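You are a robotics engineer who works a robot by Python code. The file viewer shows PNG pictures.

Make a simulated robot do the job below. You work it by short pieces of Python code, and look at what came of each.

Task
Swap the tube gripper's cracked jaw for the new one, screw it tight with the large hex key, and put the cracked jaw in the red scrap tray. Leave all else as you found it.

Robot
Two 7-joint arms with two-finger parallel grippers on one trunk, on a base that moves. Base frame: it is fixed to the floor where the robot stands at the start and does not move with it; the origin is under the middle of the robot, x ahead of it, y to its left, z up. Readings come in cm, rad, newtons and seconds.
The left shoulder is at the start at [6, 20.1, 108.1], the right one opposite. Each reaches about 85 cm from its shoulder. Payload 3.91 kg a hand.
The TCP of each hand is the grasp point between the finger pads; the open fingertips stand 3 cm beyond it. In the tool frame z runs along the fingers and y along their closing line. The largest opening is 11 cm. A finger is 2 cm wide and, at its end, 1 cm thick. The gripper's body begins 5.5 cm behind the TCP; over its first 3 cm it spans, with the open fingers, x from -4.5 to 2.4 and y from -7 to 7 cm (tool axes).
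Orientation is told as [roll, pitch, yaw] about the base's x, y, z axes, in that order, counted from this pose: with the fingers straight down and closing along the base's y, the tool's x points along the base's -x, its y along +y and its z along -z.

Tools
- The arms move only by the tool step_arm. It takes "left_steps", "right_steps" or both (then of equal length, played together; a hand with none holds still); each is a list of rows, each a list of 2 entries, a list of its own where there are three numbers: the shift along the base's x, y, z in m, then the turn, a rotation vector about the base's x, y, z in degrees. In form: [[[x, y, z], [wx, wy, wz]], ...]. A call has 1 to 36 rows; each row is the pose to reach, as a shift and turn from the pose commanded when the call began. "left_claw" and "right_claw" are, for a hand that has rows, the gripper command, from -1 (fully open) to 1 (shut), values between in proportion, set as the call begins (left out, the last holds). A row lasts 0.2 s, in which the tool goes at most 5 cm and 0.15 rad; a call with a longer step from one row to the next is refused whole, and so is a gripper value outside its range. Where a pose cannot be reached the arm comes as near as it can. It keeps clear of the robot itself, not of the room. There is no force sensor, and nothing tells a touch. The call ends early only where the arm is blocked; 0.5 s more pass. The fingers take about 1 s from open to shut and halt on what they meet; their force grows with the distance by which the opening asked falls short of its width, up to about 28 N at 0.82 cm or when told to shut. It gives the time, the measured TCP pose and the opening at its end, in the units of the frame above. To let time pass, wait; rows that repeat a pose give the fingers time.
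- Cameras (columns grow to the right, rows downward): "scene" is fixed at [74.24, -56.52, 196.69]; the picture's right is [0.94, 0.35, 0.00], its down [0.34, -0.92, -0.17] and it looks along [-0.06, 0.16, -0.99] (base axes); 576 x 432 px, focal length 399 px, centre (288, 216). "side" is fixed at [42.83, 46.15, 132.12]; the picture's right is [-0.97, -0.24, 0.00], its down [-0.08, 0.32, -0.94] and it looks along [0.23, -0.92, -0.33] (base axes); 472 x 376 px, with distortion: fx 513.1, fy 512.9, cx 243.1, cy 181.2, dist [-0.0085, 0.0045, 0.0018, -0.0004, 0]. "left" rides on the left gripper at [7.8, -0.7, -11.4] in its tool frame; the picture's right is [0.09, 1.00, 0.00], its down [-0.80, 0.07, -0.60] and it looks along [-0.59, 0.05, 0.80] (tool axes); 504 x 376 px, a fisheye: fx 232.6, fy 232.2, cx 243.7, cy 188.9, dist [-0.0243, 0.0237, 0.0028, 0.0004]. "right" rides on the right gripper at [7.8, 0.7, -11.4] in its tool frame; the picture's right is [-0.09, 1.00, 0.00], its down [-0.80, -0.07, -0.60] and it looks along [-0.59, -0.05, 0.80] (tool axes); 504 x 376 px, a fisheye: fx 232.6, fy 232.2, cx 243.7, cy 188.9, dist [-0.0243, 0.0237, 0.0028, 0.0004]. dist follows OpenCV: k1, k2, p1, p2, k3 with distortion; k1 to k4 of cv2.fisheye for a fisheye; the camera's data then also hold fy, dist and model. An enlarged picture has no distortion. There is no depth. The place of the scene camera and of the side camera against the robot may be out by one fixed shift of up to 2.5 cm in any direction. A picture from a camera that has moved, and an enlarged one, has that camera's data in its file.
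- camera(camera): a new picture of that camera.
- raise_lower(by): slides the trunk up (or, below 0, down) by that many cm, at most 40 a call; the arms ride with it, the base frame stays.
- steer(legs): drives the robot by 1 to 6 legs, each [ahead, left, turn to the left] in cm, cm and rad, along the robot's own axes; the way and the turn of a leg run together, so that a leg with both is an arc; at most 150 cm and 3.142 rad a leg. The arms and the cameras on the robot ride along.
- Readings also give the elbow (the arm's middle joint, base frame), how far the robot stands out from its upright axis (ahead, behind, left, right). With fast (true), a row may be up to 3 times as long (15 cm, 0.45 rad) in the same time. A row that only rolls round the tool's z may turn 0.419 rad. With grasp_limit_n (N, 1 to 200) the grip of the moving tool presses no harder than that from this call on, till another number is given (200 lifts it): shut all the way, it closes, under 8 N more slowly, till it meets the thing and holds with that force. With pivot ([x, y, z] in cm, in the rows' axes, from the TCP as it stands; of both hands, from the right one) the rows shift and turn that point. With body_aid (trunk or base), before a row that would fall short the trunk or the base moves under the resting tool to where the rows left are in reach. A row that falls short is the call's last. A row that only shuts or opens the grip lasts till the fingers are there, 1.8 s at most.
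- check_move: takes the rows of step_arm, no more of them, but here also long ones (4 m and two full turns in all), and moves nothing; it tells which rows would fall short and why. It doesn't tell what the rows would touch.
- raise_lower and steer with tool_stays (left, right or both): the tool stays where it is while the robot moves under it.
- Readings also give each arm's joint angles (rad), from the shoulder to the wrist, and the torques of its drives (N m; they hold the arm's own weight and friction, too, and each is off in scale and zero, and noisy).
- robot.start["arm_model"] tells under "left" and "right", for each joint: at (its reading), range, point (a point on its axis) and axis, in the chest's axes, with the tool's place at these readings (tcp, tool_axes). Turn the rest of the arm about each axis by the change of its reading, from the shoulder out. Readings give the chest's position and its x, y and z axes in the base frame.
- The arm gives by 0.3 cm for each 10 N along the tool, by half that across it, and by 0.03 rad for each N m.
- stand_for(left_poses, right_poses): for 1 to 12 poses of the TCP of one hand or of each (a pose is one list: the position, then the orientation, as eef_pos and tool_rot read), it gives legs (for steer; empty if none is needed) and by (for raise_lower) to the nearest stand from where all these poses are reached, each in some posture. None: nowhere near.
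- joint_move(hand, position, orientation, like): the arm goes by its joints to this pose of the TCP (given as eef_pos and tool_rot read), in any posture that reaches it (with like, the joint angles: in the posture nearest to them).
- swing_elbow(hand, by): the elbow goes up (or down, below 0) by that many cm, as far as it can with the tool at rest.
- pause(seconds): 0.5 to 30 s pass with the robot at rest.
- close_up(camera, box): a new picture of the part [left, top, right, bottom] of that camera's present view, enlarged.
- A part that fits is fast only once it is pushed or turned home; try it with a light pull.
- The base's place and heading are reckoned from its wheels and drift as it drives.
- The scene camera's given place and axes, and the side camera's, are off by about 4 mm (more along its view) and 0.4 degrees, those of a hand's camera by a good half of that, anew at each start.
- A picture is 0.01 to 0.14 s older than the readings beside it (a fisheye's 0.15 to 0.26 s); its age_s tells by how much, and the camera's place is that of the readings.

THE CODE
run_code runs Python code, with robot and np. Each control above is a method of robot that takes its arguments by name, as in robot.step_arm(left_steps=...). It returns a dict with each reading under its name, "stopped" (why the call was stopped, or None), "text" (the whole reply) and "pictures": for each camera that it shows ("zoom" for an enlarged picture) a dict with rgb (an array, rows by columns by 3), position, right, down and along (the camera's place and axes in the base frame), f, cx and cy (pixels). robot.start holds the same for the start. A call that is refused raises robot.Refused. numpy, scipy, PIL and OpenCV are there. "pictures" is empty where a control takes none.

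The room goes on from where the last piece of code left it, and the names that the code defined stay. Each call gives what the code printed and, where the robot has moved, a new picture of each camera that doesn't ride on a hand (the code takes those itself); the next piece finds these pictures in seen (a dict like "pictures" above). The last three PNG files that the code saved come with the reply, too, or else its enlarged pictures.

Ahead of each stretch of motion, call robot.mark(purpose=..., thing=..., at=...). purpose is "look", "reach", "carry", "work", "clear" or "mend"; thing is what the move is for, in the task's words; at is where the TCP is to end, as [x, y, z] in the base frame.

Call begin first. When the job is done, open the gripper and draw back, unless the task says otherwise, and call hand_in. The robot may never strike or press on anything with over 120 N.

Request:
begin()

```text
The code runs in /workdir/runs/start0.
clock: 0.0
left_eef_pos: [44.32, -5.14, 116.44]
left_tool_rot: [0.002, 0.001, -0.001]
left_width: 11.0
left_joint angles: [-0.773, 0.66, -0.093, 1.176, -0.211, 1.536, 0.726]
left_joint torques: [-3.91, -13.49, 0.32, -6.88, 0.03, 0.14, 0.06]
left_elbow: [20.73, 15.65, 138.28]
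right_eef_pos: [29.28, -33.65, 120.72]
right_tool_rot: [0.0, 0.001, -0.001]
right_width: 10.98
right_joint angles: [-0.368, -0.251, -0.311, 1.71, -0.429, 1.684, 0.021]
right_joint torques: [-0.89, 0.2, 2.55, -5.83, -0.02, 0.04, -0.04]
right_elbow: [-1.7, -34.32, 137.71]
trunk travel left (down, up): [-52.5, 6.5]
robot x, y, heading: [0.04, 0.21, -0.001]
stands out: [49.6, 28.7, 29.8, 40.7]
chest position: [0.14, -0.06, 108.06]
chest axes: [[1.0, 0.0, -0.0012], [0.0, 1.0, 0.001], [0.0012, -0.001, 1.0]]
at 0 s; pictures: scene, side
```

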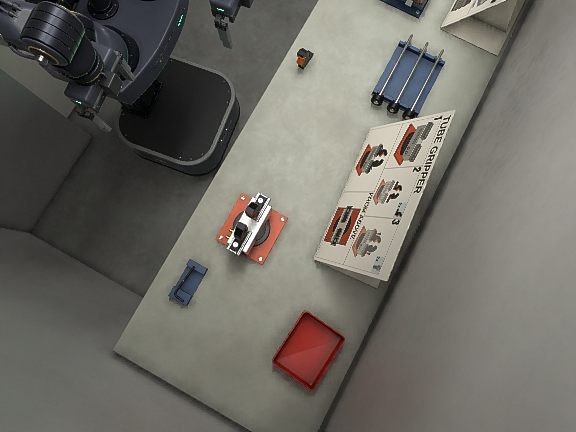

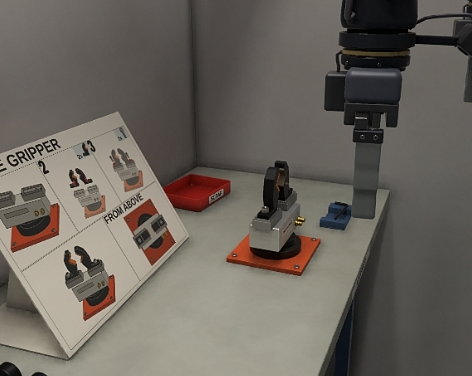

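```python
from PIL import Image
import cv2
print(robot.start.keys())
print(robot.start['arm_model'])
def save(p,name,scale=1):
    im=Image.fromarray(p['rgb'])
    if scale!=1: im=im.resize((int(im.width*scale),int(im.height*scale)),Image.LANCZOS)
    im.save(name)
def cu(cam,box,name):
    r=robot.close_up(camera=cam,box=box)
    p=r['pictures']['zoom']
    save(p,name)
    return p
a=cu('scene',[305,100,465,300],'a.png')
b=cu('scene',[200,180,300,275],'b.png')
c=cu('side',[0,110,200,360],'c.png')
print({k:(v if k!='rgb' else v.shape) for k,v in a.items()})
print({k:(v if k!='rgb' else v.shape) for k,v in robot.start['pictures']['scene'].items()})
```

```text
dict_keys(['stopped', 'text', 'clock', 'left_eef_pos', 'left_tool_rot', 'left_width', 'left_joint angles', 'left_joint torques', 'left_elbow', 'right_eef_pos', 'right_tool_rot', 'right_width', 'right_joint angles', 'right_joint torques', 'right_elbow', 'trunk travel left (down, up)', 'robot x, y, heading', 'stands out', 'chest position', 'chest axes', 'pictures', 'arm_model'])
{'left': {'at': [-0.77301, 0.65956, -0.09215, 1.17688, -0.21066, 1.53572, 0.72553], 'range': [[-2.25147, 2.25147], [-1.46608, 2.05949], [-2.56563, 2.56563], [0.03491, 2.6529], [-2.86234, 2.86234], [-2.00713, 2.00713], [-3.00197, 3.00197]], 'point': [[5.89, 14.71, -15.1], [5.87, 20.25, 0.01], [10.31, 18.93, 9.03], [20.66, 15.85, 30.08], [28.13, 9.23, 29.75], [44.0, -4.84, 29.04], [44.01, -4.84, 22.04]], 'axis': [[-0.0011, 0.3438, 0.939], [0.6986, 0.6722, -0.2453], [-0.4376, 0.1301, -0.8897], [0.6435, 0.7364, -0.2088], [-0.7479, 0.663, 0.0334], [0.6634, 0.7483, 0.0002], [-0.0014, 0.0009, 1.0]], 'slides': [False, False, False, False, False, False, False], 'tcp': [44.02, -4.86, 8.54], 'tool_axes': [[-1.0, -0.0001, -0.0014], [-0.0001, 1.0, -0.0009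], [0.0014, -0.0009, -1.0]]}, 'right': {'at': [-0.36739, -0.2522, -0.30997, 1.71077, -0.42848, 1.68494, 0.02129], 'range': [[-2.25147, 2.25147], [-1.46608, 2.05949], [-2.56563, 2.56563], [0.03491, 2.6529], [-2.86234, 2.86234], [-2.00713, 2.00713], [-3.00197, 3.00197]], 'point': [[5.89, -14.53, -15.07], [5.87, -20.03, 0.05], [3.5, -24.25, 8.96], [-2.03, -34.07, 29.76], [7.88, -33.86, 30.91], [28.95, -33.42, 33.36], [28.96, -33.43, 26.36]], 'axis': [[0.0011, 0.342, -0.9397], [-0.3596, 0.877, 0.3187], [-0.2339, -0.4154, 0.8791], [-0.067, 0.9089, 0.4117], [0.9931, 0.0209, 0.1154], [-0.0209, 0.9998, -0.0012], [0.0015, -0.0012, -1.0]], 'slides': [False, False, False, False, False, False, False], 'tcp': [28.98, -33.45, 12.86], 'tool_axes': [[-1.0, 0.0003, -0.0015], [0.0003, 1.0, -0.0012], [0.0015, -0.0012, -1.0]]}}
{'position': array([ 74.24, -56.52, 196.69]), 'right': array([0.9378, 0.3472, 0.    ]), 'down': array([ 0.342 , -0.9238, -0.1721]), 'along': array([-0.0598,  0.1614, -0.9851]), 'f': 862.7, 'cx': 78.5, 'cy': 250.6, 'age_s': 0.069, 'rgb': (432, 576, 3)}
{'position': array([ 74.24, -56.52, 196.69]), 'right': array([0.9378, 0.3472, 0.    ]), 'down': array([ 0.342 , -0.9238, -0.1721]), 'along': array([-0.0598,  0.1614, -0.9851]), 'f': 399.4, 'cx': 288.0, 'cy': 216.0, 'age_s': 0.069, 'rgb': (432, 576, 3)}
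at 0 s; pictures: a.png, b.png, c.png
```

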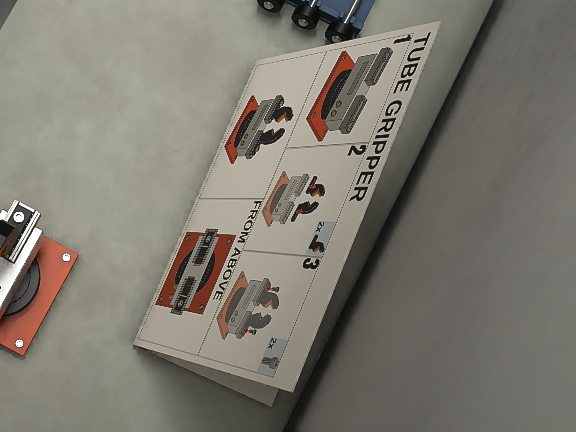

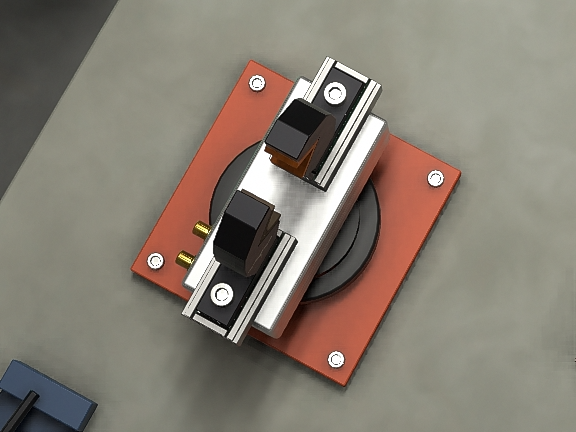

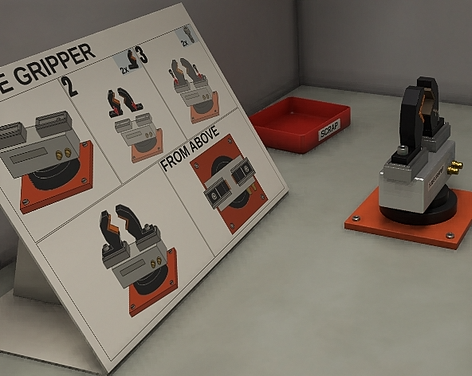

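```python
a=cu('side',[235,150,325,250],'a.png')
b=cu('scene',[150,248,230,318],'b.png')
c=cu('scene',[270,30,340,85],'c.png')
```

```text
at 0 s; pictures: a.png, b.png, c.png
```

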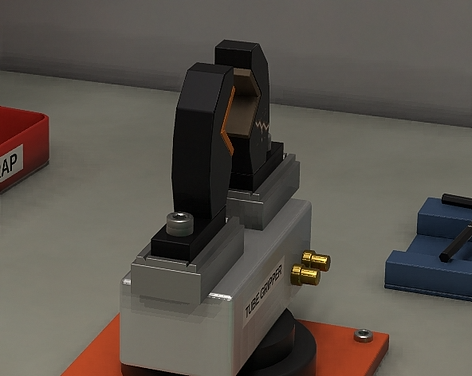

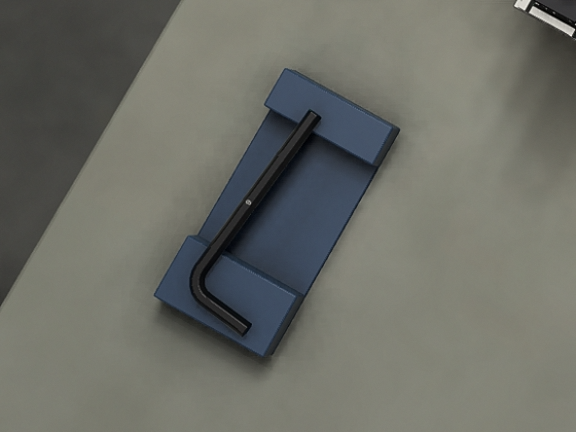

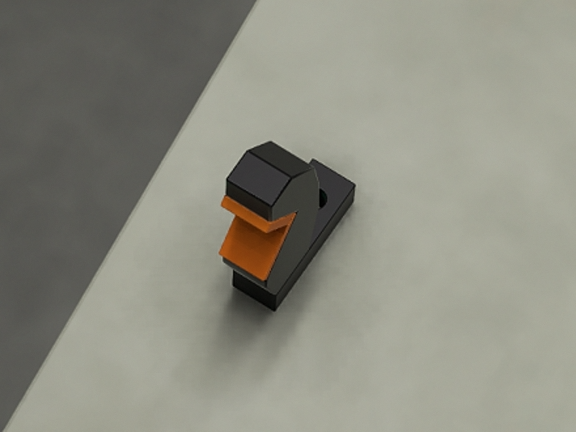

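```python
a=cu('side',[40,125,150,225],'a.png')
b=cu('scene',[350,0,530,130],'b.png')
c=cu('side',[40,200,190,330],'c.png')
```

```text
at 0 s; pictures: a.png, b.png, c.png
```

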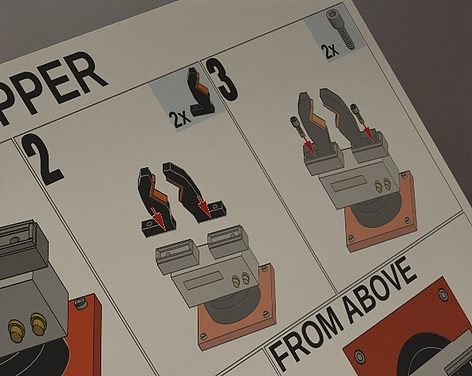

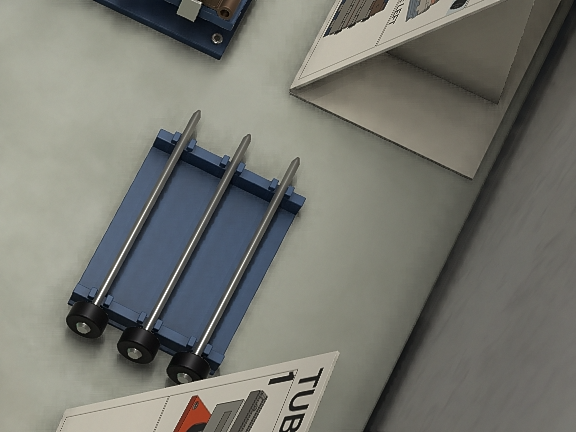

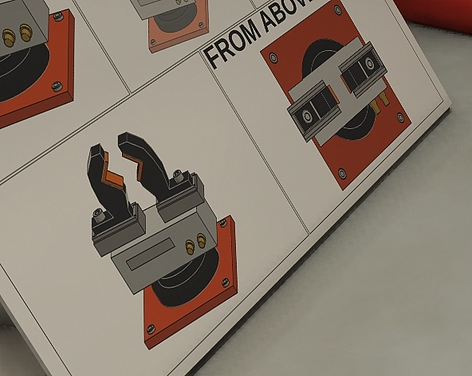

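```python
S1=cu('scene',[200,188,296,260],'x.png'); save(S1,'a.png',2)
D1=cu('side',[245,155,323,218],'x.png'); save(D1,'b.png',2)
D2=cu('side',[305,185,383,248],'x.png'); save(D2,'c.png',2)
for p in (S1,D1,D2): print({k:(v if k!='rgb' else v.shape) for k,v in p.items()})
```

```text
{'position': array([ 74.24, -56.52, 196.69]), 'right': array([0.9378, 0.3472, 0.    ]), 'down': array([ 0.342 , -0.9238, -0.1721]), 'along': array([-0.0598,  0.1614, -0.9851]), 'f': 2396.4, 'cx': 528.0, 'cy': 168.0, 'age_s': 0.069, 'rgb': (432, 576, 3)}
{'position': array([ 42.83,  46.15, 132.12]), 'right': array([-0.9706, -0.2408,  0.    ]), 'down': array([-0.0788,  0.3174, -0.945 ]), 'along': array([ 0.2276, -0.9172, -0.327 ]), 'f': 3061.8, 'cx': -8.3, 'cy': 156.6, 'age_s': 0.07, 'rgb': (376, 472, 3)}
{'position': array([ 42.83,  46.15, 132.12]), 'right': array([-0.9706, -0.2408,  0.    ]), 'down': array([-0.0788,  0.3174, -0.945 ]), 'along': array([ 0.2276, -0.9172, -0.327 ]), 'f': 3061.8, 'cx': -366.5, 'cy': -22.4, 'age_s': 0.07, 'rgb': (376, 472, 3)}
at 0 s; pictures: b.png, x.png, c.png
```

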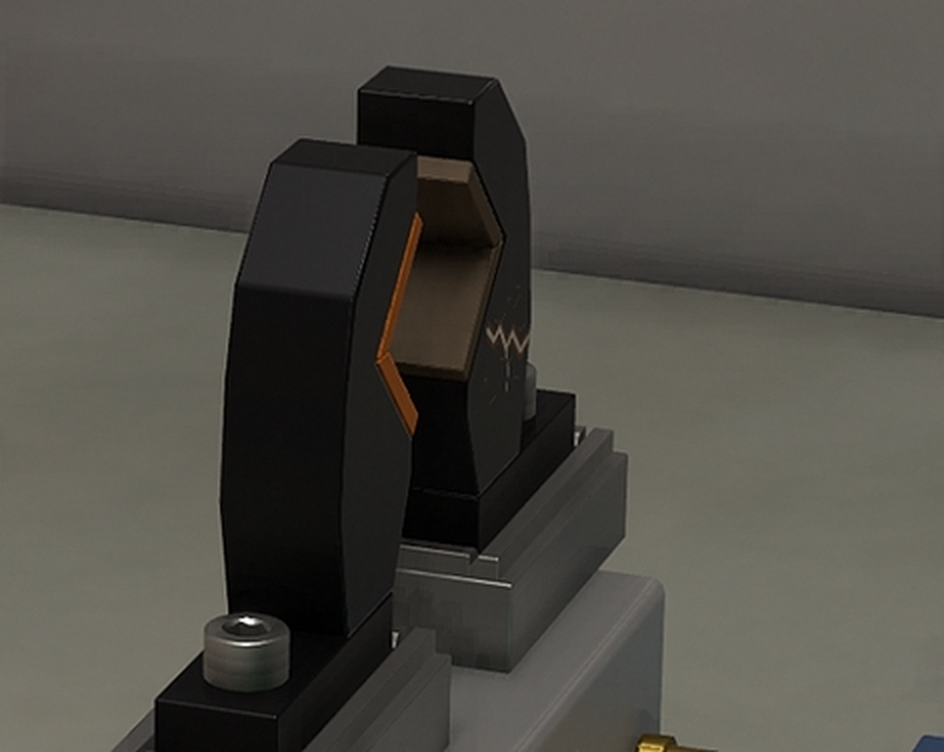

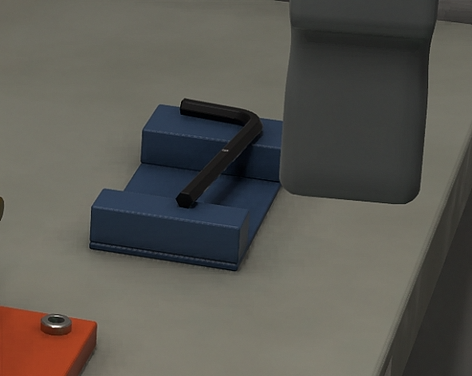

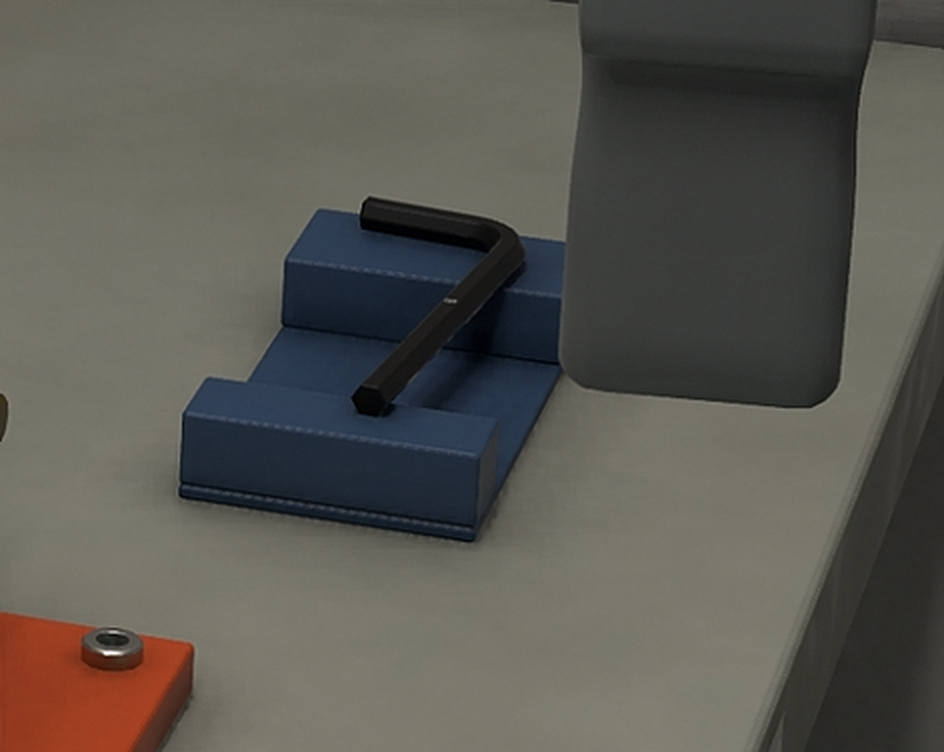

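```python
def cu(cam,box,name=None,scale=2):
    r=robot.close_up(camera=cam,box=box)
    p=r['pictures']['zoom']
    if name: save(p,name,scale)
    return p
save(S1,'a.png',2)
S2=cu('scene',[140,246,236,318],'b.png')
D3=cu('side',[222,215,322,285],'c.png')
for p in (S2,D3): print({k:(v if k!='rgb' else v.shape) for k,v in p.items()})
```

```text
{'position': array([ 74.24, -56.52, 196.69]), 'right': array([0.9378, 0.3472, 0.    ]), 'down': array([ 0.342 , -0.9238, -0.1721]), 'along': array([-0.0598,  0.1614, -0.9851]), 'f': 2396.4, 'cx': 888.0, 'cy': -180.0, 'age_s': 0.069, 'rgb': (432, 576, 3)}
{'position': array([ 42.83,  46.15, 132.12]), 'right': array([-0.9706, -0.2408,  0.    ]), 'down': array([-0.0788,  0.3174, -0.945 ]), 'along': array([ 0.2276, -0.9172, -0.327 ]), 'f': 2420.9, 'cx': 99.5, 'cy': -136.5, 'age_s': 0.07, 'rgb': (376, 472, 3)}
at 0 s; pictures: a.png, b.png, c.png
```

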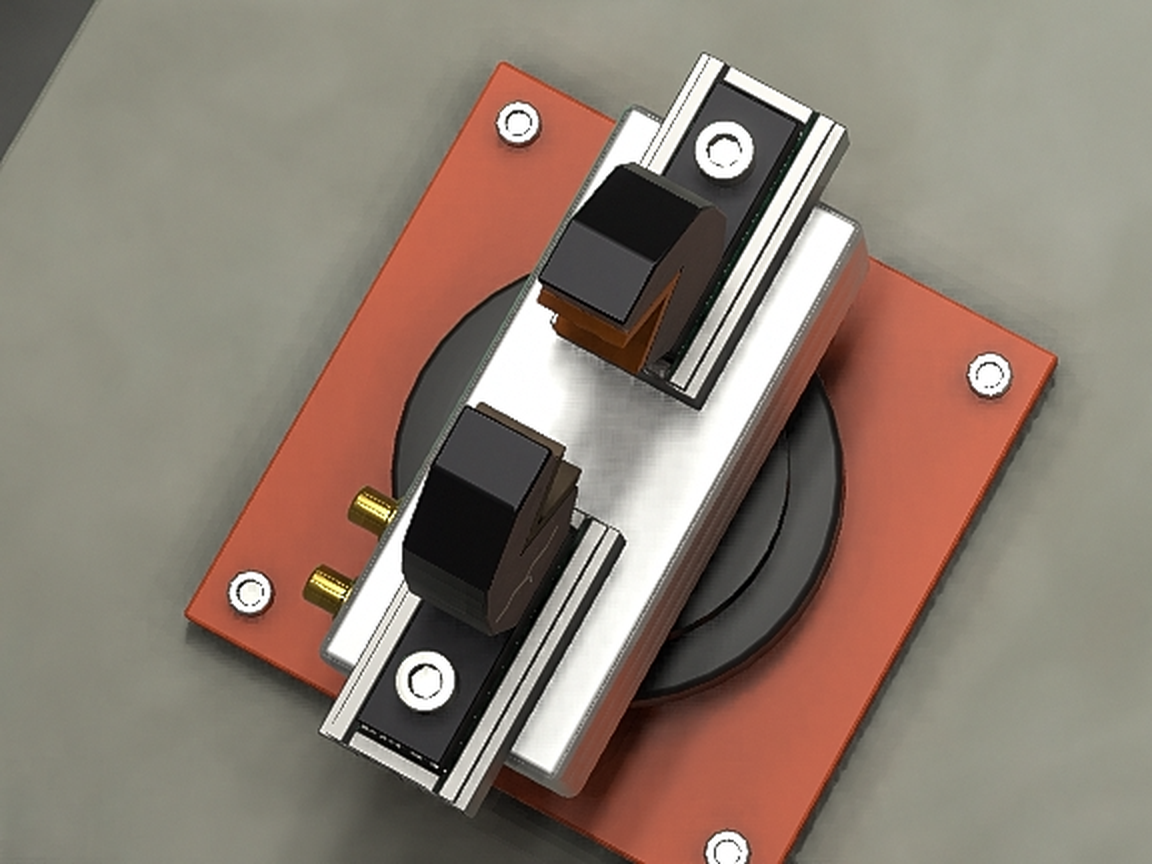

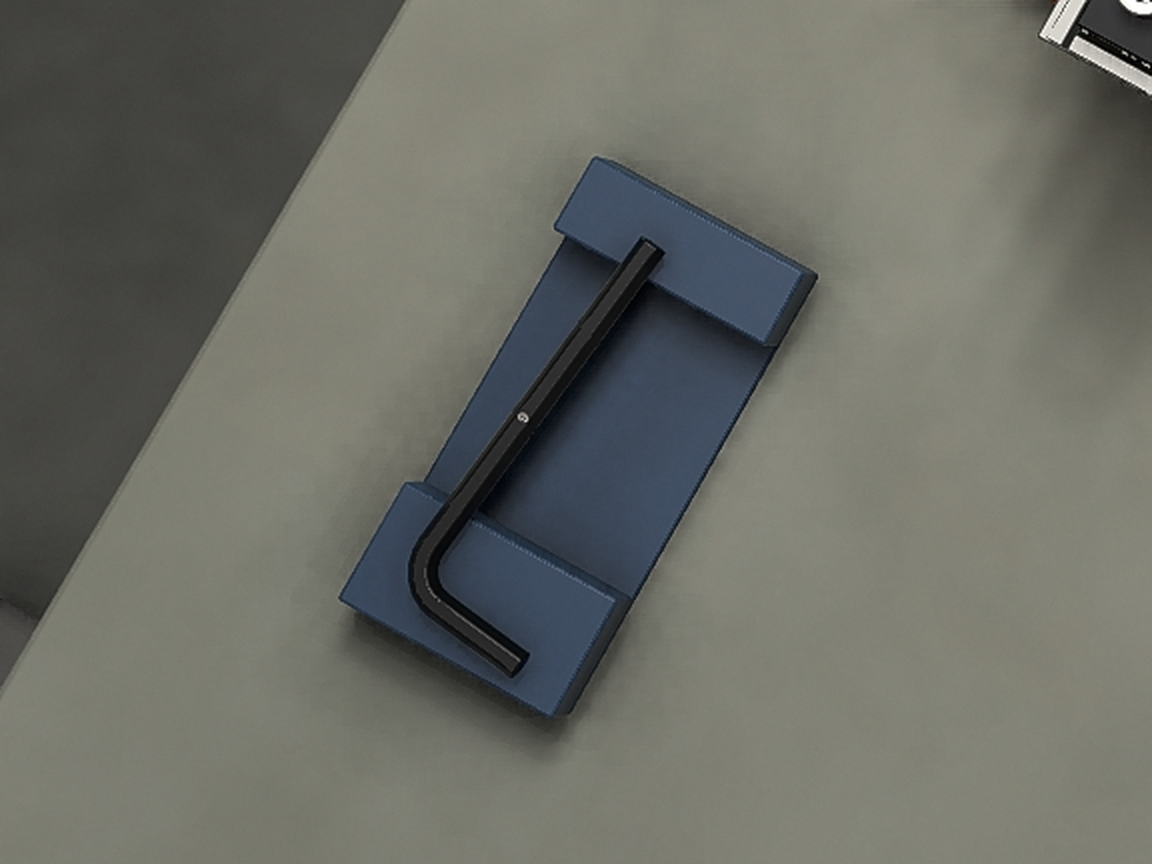

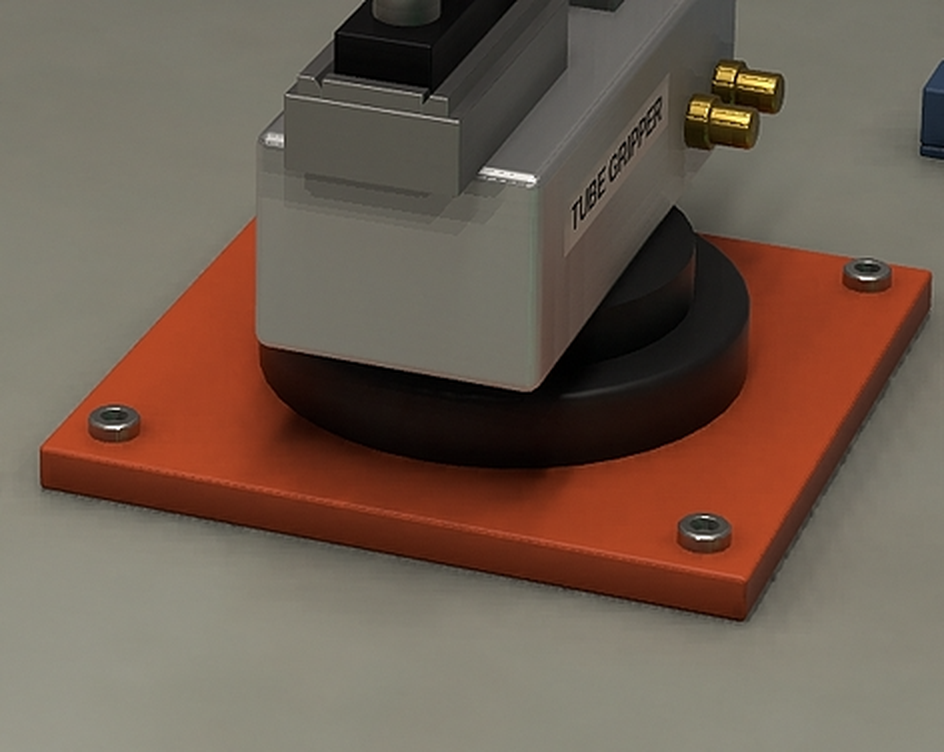

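```python
def ray(p,u,v,s=1):
    # u,v in the saved picture scaled by s (pixel-edge coordinates)
    u=u/s; v=v/s
    d=np.array(p['along'])+np.array(p['right'])*(u-p['cx'])/p['f']+np.array(p['down'])*(v-p['cy'])/p['f']
    return np.array(p['position'],float),d/np.linalg.norm(d)
def tri(*rays):
    A=np.zeros((3,3));b=np.zeros(3)
    for o,d in rays:
        M=np.eye(3)-np.outer(d,d);A+=M;b+=M@o
    X=np.linalg.solve(A,b)
    return X,[float(np.linalg.norm(np.cross(X-o,d))) for o,d in rays]
def onz(r,z):
    o,d=r; return o+d*(z-o[2])/d[2]
def proj(p,X,s=1):
    v=np.array(X)-p['position']
    z=v@p['along']
    return np.array([p['cx']+p['f']*(v@p['right'])/z,p['cy']+p['f']*(v@p['down'])/z])*s
np.set_printoptions(precision=2,suppress=True,linewidth=150)
print('near screw',tri(ray(S1,724,151,2),ray(D1,247,626,2)))
print('plate screw -x,+y',tri(ray(S1,518,123,2),ray(D3,704,524,2)))
print('plate screw +x,+y',tri(ray(S1,989,374,2),ray(D3,114,415,2)))
print('plate screw -x,-y',tri(ray(S1,250,593,2),ray(D3,868,267,2)))
print('plate corner top',tri(ray(S1,502,62,2),ray(D3,746,580,2)))
print('plate corner top +x',tri(ray(S1,1056,357,2),ray(D3,41,448,2)))
print('crack jaw top corner inner -x',tri(ray(S1,466,407,2),ray(D1,474,101,2)))
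print('crack jaw top corner inner +x',tri(ray(S1,551,453,2),ray(D1,358,89,2)))
print('crack jaw top corner outer -x',tri(ray(S1,433,463,2),ray(D1,497,78,2)))
print('crack jaw top corner outer +x',tri(ray(S1,519,509,2),ray(D1,388,66,2)))
print('good jaw top outer -x',tri(ray(S1,571,220,2),ray(D1,387,177,2)))
print('good jaw top outer +x',tri(ray(S1,657,265,2),ray(D1,270,163,2)))
print('key long tip',tri(ray(S2,653,246,2),ray(D2,368,401,2)))
print('key short tip',tri(ray(S2,520,665,2),ray(D2,366,212,2)))
print('key mark',tri(ray(S2,523,417,2),ray(D2,451,300,2)))
print('holder',tri(ray(S2,597,157,2),ray(D2,478,456,2)))
print('holder',tri(ray(S2,803,271,2),ray(D2,185,414,2)))
print('holder bottom',tri(ray(S2,818,276,2),ray(D2,180,496,2)))
```

```text
near screw (array([ 60.  , -38.94,  97.04]), [0.19334681056877703, 0.19334681056878392])
plate screw -x,+y (array([ 53.73, -38.1 ,  86.4 ]), [0.16854619287448516, 0.16854619287448622])
plate screw +x,+y (array([ 66.19, -39.89,  86.36]), [0.20830626009794534, 0.20830626009796335])
plate screw -x,-y (array([ 51.96, -50.62,  86.35]), [0.17668046489807257, 0.17668046489806669])
plate corner top (array([ 52.74, -36.8 ,  86.  ]), [0.1937773097719306, 0.1937773097719273])
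plate corner top +x (array([ 67.48, -38.9 ,  85.94]), [0.2188108883475447, 0.21881088834757456])
crack jaw top corner inner -x (array([ 57.96, -46.63, 103.27]), [0.18737178120999406, 0.18737178120997652])
crack jaw top corner inner +x (array([ 59.88, -46.9 , 103.25]), [0.17253467073371817, 0.17253467073373605])
crack jaw top corner outer -x (array([ 57.78, -47.89, 103.3 ]), [0.17067503327604733, 0.17067503327604133])
crack jaw top corner outer +x (array([ 59.66, -48.16, 103.28]), [0.2113934410246628, 0.21139344102467153])
good jaw top outer -x (array([ 58.56, -42.4 , 103.27]), [0.15653125697163986, 0.15653125697165285])
good jaw top outer +x (array([ 60.47, -42.66, 103.27]), [0.17831482147469485, 0.17831482147468905])
key long tip (array([ 48.36, -60.55,  87.03]), [0.14316457889865947, 0.14316457889865394])
key short tip (array([ 49.14, -70.19,  87.04]), [0.15953092299900415, 0.15953092299902533])
key mark (array([ 47.15, -65.08,  87.36]), [0.1537687729884907, 0.1537687729884832])
holder (array([ 46.28, -59.14,  86.73]), [0.17611301688413897, 0.17611301688412526])
holder (array([ 51.68, -59.9 ,  86.69]), [0.16287489986625447, 0.16287489986627354])
holder bottom (array([ 51.7 , -59.94,  85.  ]), [0.1681856699233549, 0.16818566992336312])
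at 0 s; pictures: none, as the robot has not moved
```

```python
SC=robot.start['pictures']['scene']; SD=robot.start['pictures']['side']
print('edge',onz(ray(SC,113,350),85),onz(ray(SC,319,0),85),onz(ray(S2,405,0,2),85),onz(ray(S2,0,690,2),85))
print('end edge',onz(ray(SC,250,431),85),'back',onz(ray(SC,318,431),85),onz(ray(SC,520,20),85))
print('tray',[onz(ray(SC,*q),88) for q in [(305,311),(345,342),(312,390),(273,359)]])
print('card foot',[onz(ray(SC,*q),85) for q in [(314,260),(371,128),(379,288)]])
print('floor/wall',[onz(ray(SC,*q),0) for q in [(32,232),(143,295),(92,137)]])
print('base corners',[onz(ray(SC,*q),25) for q in [(240,110),(210,172),(125,150),(225,75),(228,140)]])
print('far screw',onz(ray(S1,425,681,2),97.04))
S3=cu('scene',[256,22,352,94],'a.png')
D4=cu('side',[85,120,163,183],'b.png')
S4=cu('scene',[320,200,416,272],'c.png')
```

```text
edge [ 36.12 -88.72  85.  ] [52.71 29.62 85.  ] [ 40.4  -57.34  85.  ] [ 37.94 -75.04  85.  ]
end edge [ 77.88 -94.75  85.  ] back [ 94.42 -88.63  85.  ] [113.57  44.73  85.  ]
tray [array([ 80.75, -61.13,  88.  ]), array([ 93.26, -64.94,  88.  ]), array([ 89.16, -79.1 ,  88.  ]), array([ 77.09, -75.46,  88.  ])]
card foot [array([ 78.57, -47.37,  85.  ]), array([81.28, -4.98, 85.  ]), array([ 97.93, -48.39,  85.  ])]
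floor/wall [array([-54.08, -75.98,   0.  ]), array([ 10.05, -84.96,   0.  ]), array([-47.29, -20.59,   0.  ])]
base corners [array([26.12, 10.16, 25.  ]), array([ 24.37, -21.8 ,  25.  ]), array([-15.32, -25.59,  25.  ]), array([13.23, 23.86, 25.  ]), array([26.33, -5.14, 25.  ])]
far screw [ 58.39 -51.61  97.04]
at 0 s; pictures: a.png, b.png, c.png
```

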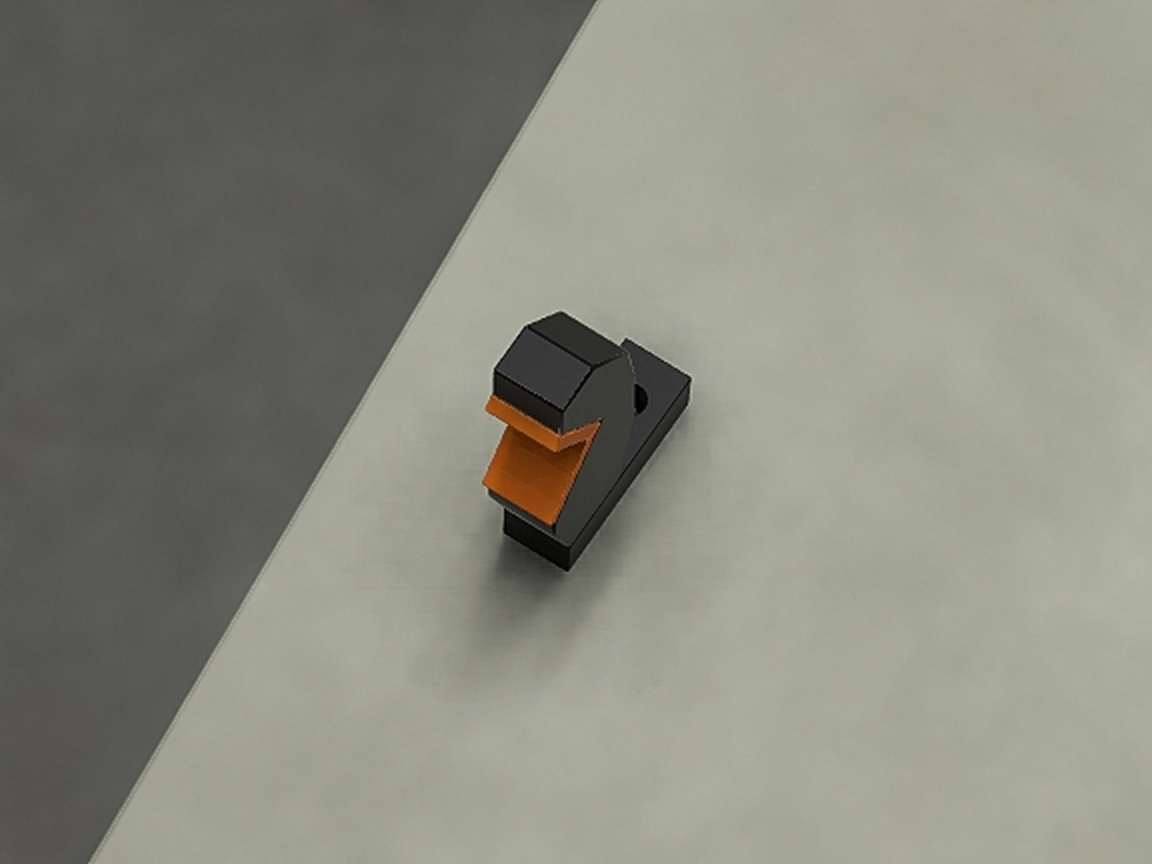

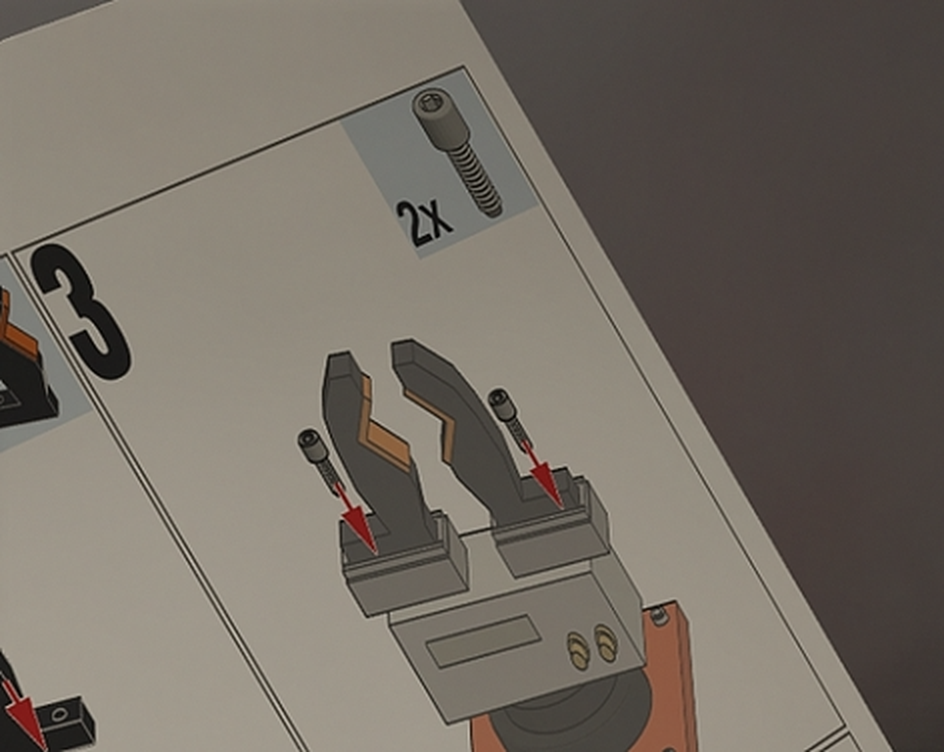

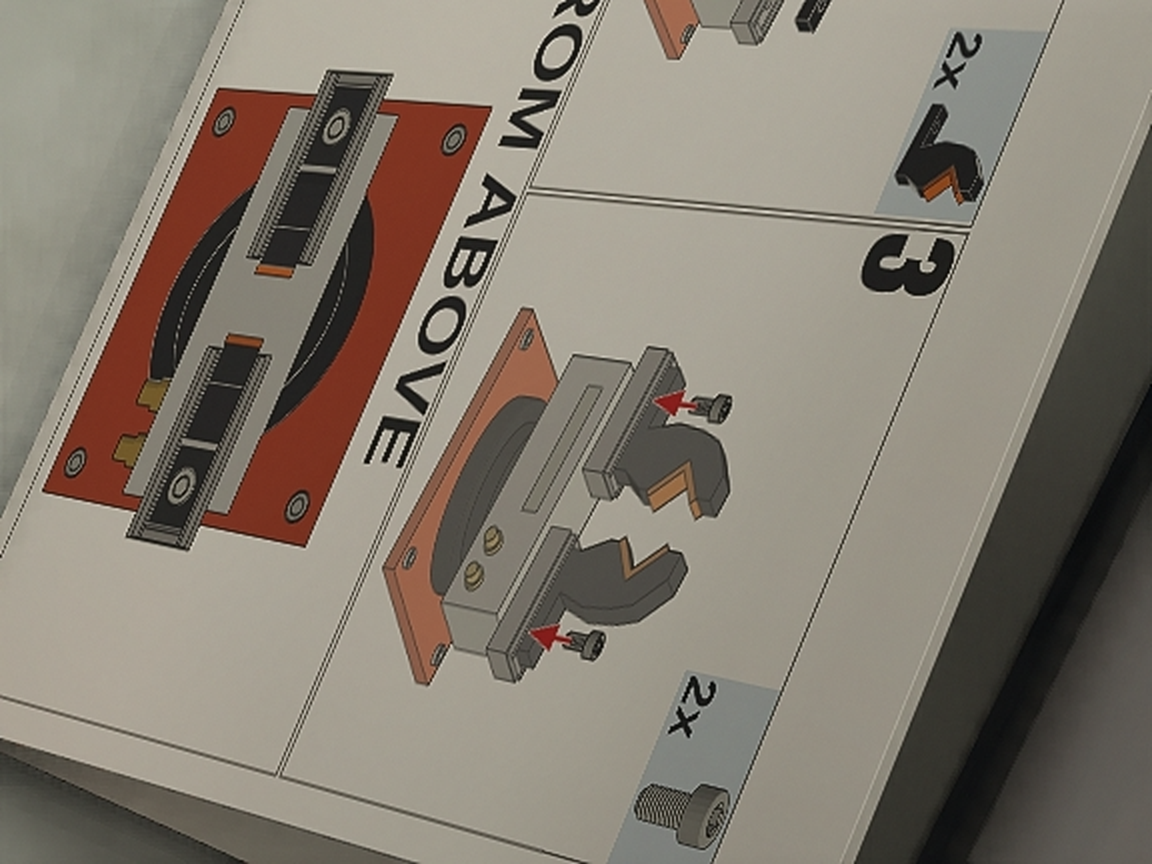

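```python
L0=robot.camera(camera='left')['pictures']['left']; R0=robot.camera(camera='right')['pictures']['right']
save(L0,'a.png',2); save(R0,'b.png',2)
for p in (L0,R0): print({k:(v if k!='rgb' else v.shape) for k,v in p.items()})
D5=cu('side',[320,110,420,230],'c.png')
```

```text
{'position': array([ 36.52,  -5.76, 127.88]), 'right': array([-0.09,  1.  ,  0.  ]), 'down': array([0.8 , 0.07, 0.59]), 'along': array([ 0.59,  0.05, -0.8 ]), 'f': 232.6, 'cx': 243.7, 'cy': 188.9, 'fy': 232.2, 'dist': array([-0.02,  0.02,  0.  ,  0.  ]), 'model': 'fisheye', 'age_s': 0.196, 'rgb': (376, 504, 3)}
{'position': array([ 21.44, -32.8 , 132.37]), 'right': array([0.09, 1.  , 0.  ]), 'down': array([ 0.8 , -0.07,  0.59]), 'along': array([ 0.59, -0.05, -0.81]), 'f': 232.6, 'cx': 243.7, 'cy': 188.9, 'fy': 232.2, 'dist': array([-0.02,  0.02,  0.  ,  0.  ]), 'model': 'fisheye', 'age_s': 0.178, 'rgb': (376, 504, 3)}
at 0 s; pictures: a.png, b.png, c.png
```

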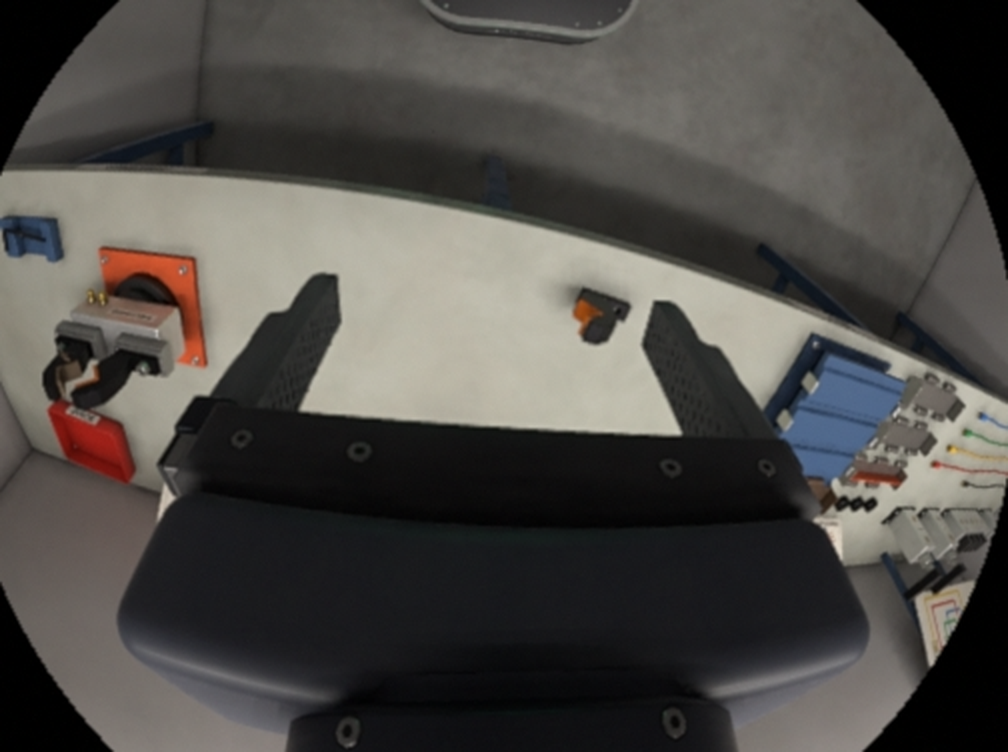

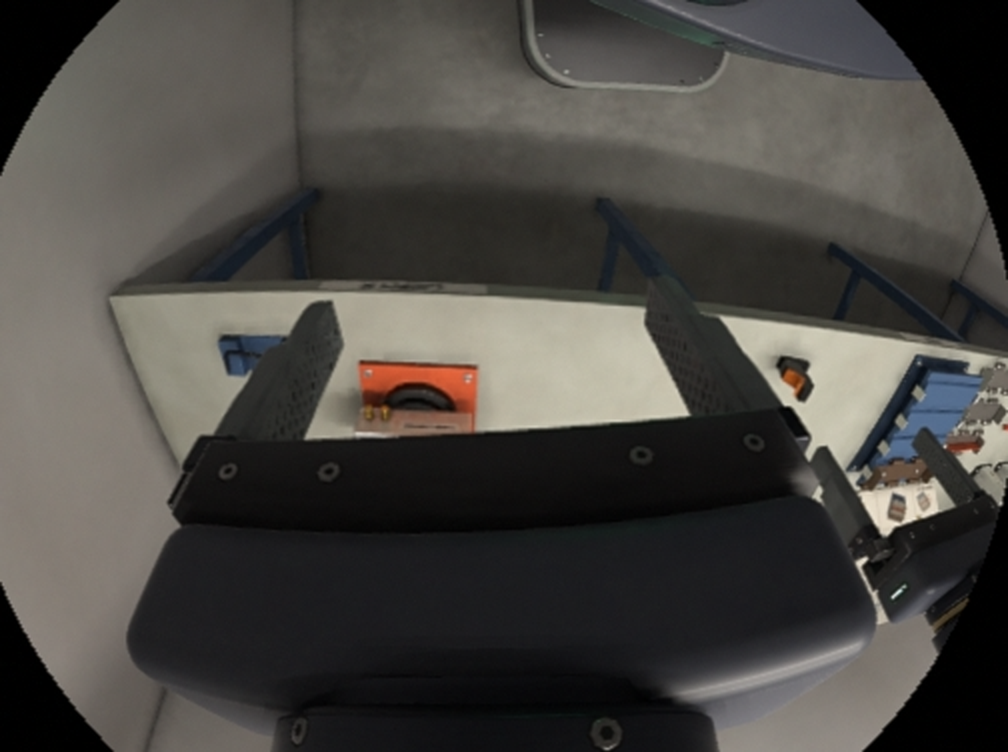

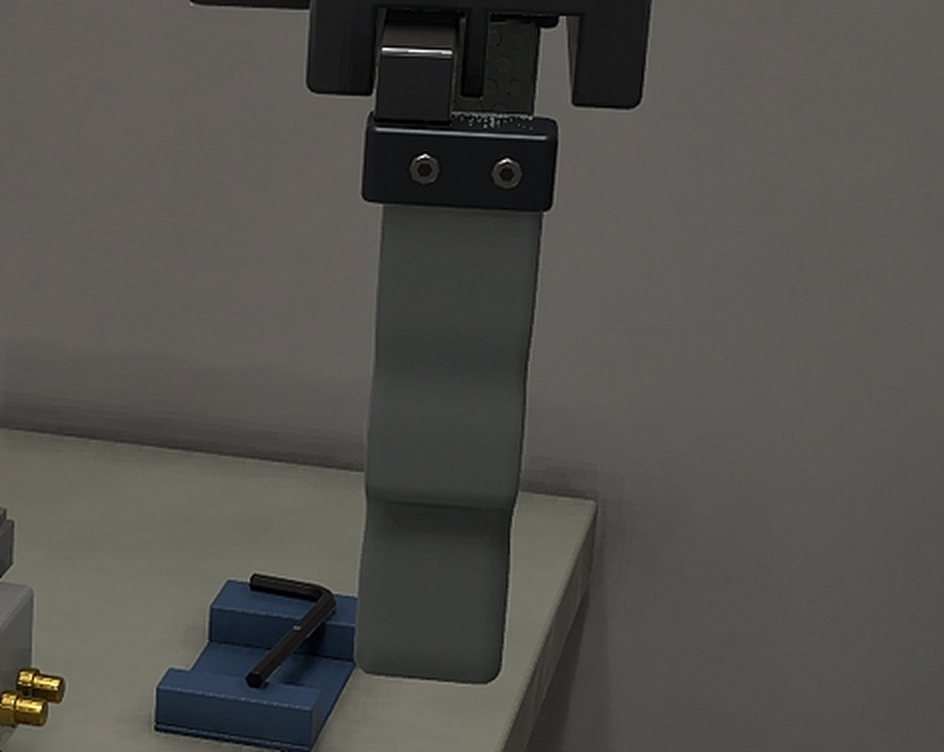

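```python
L1=cu('left',[370,150,504,330],'a.png')
L2=cu('left',[10,110,130,215],'b.png')
R1=cu('right',[150,130,260,220],'c.png')
np.set_printoptions(precision=4)
for p in (L2,R1): print({k:(v if k!='rgb' else v.shape) for k,v in p.items()})
np.set_printoptions(precision=2)
```

```text
{'position': array([ 36.52,  -5.76, 127.88]), 'right': array([-0.0878,  0.9961,  0.0005]), 'down': array([0.8017, 0.0704, 0.5937]), 'along': array([ 0.5913,  0.0525, -0.8047]), 'f': 446.8, 'cx': 743.9, 'cy': 338.3, 'age_s': 0.196, 'rgb': (504, 504, 3)}
{'position': array([ 21.44, -32.8 , 132.37]), 'right': array([0.0887, 0.9961, 0.0003]), 'down': array([ 0.802 , -0.0716,  0.593 ]), 'along': array([ 0.5906, -0.0524, -0.8052]), 'f': 987.9, 'cx': 432.8, 'cy': 317.4, 'age_s': 0.178, 'rgb': (504, 504, 3)}
at 0 s; pictures: a.png, b.png, c.png
```

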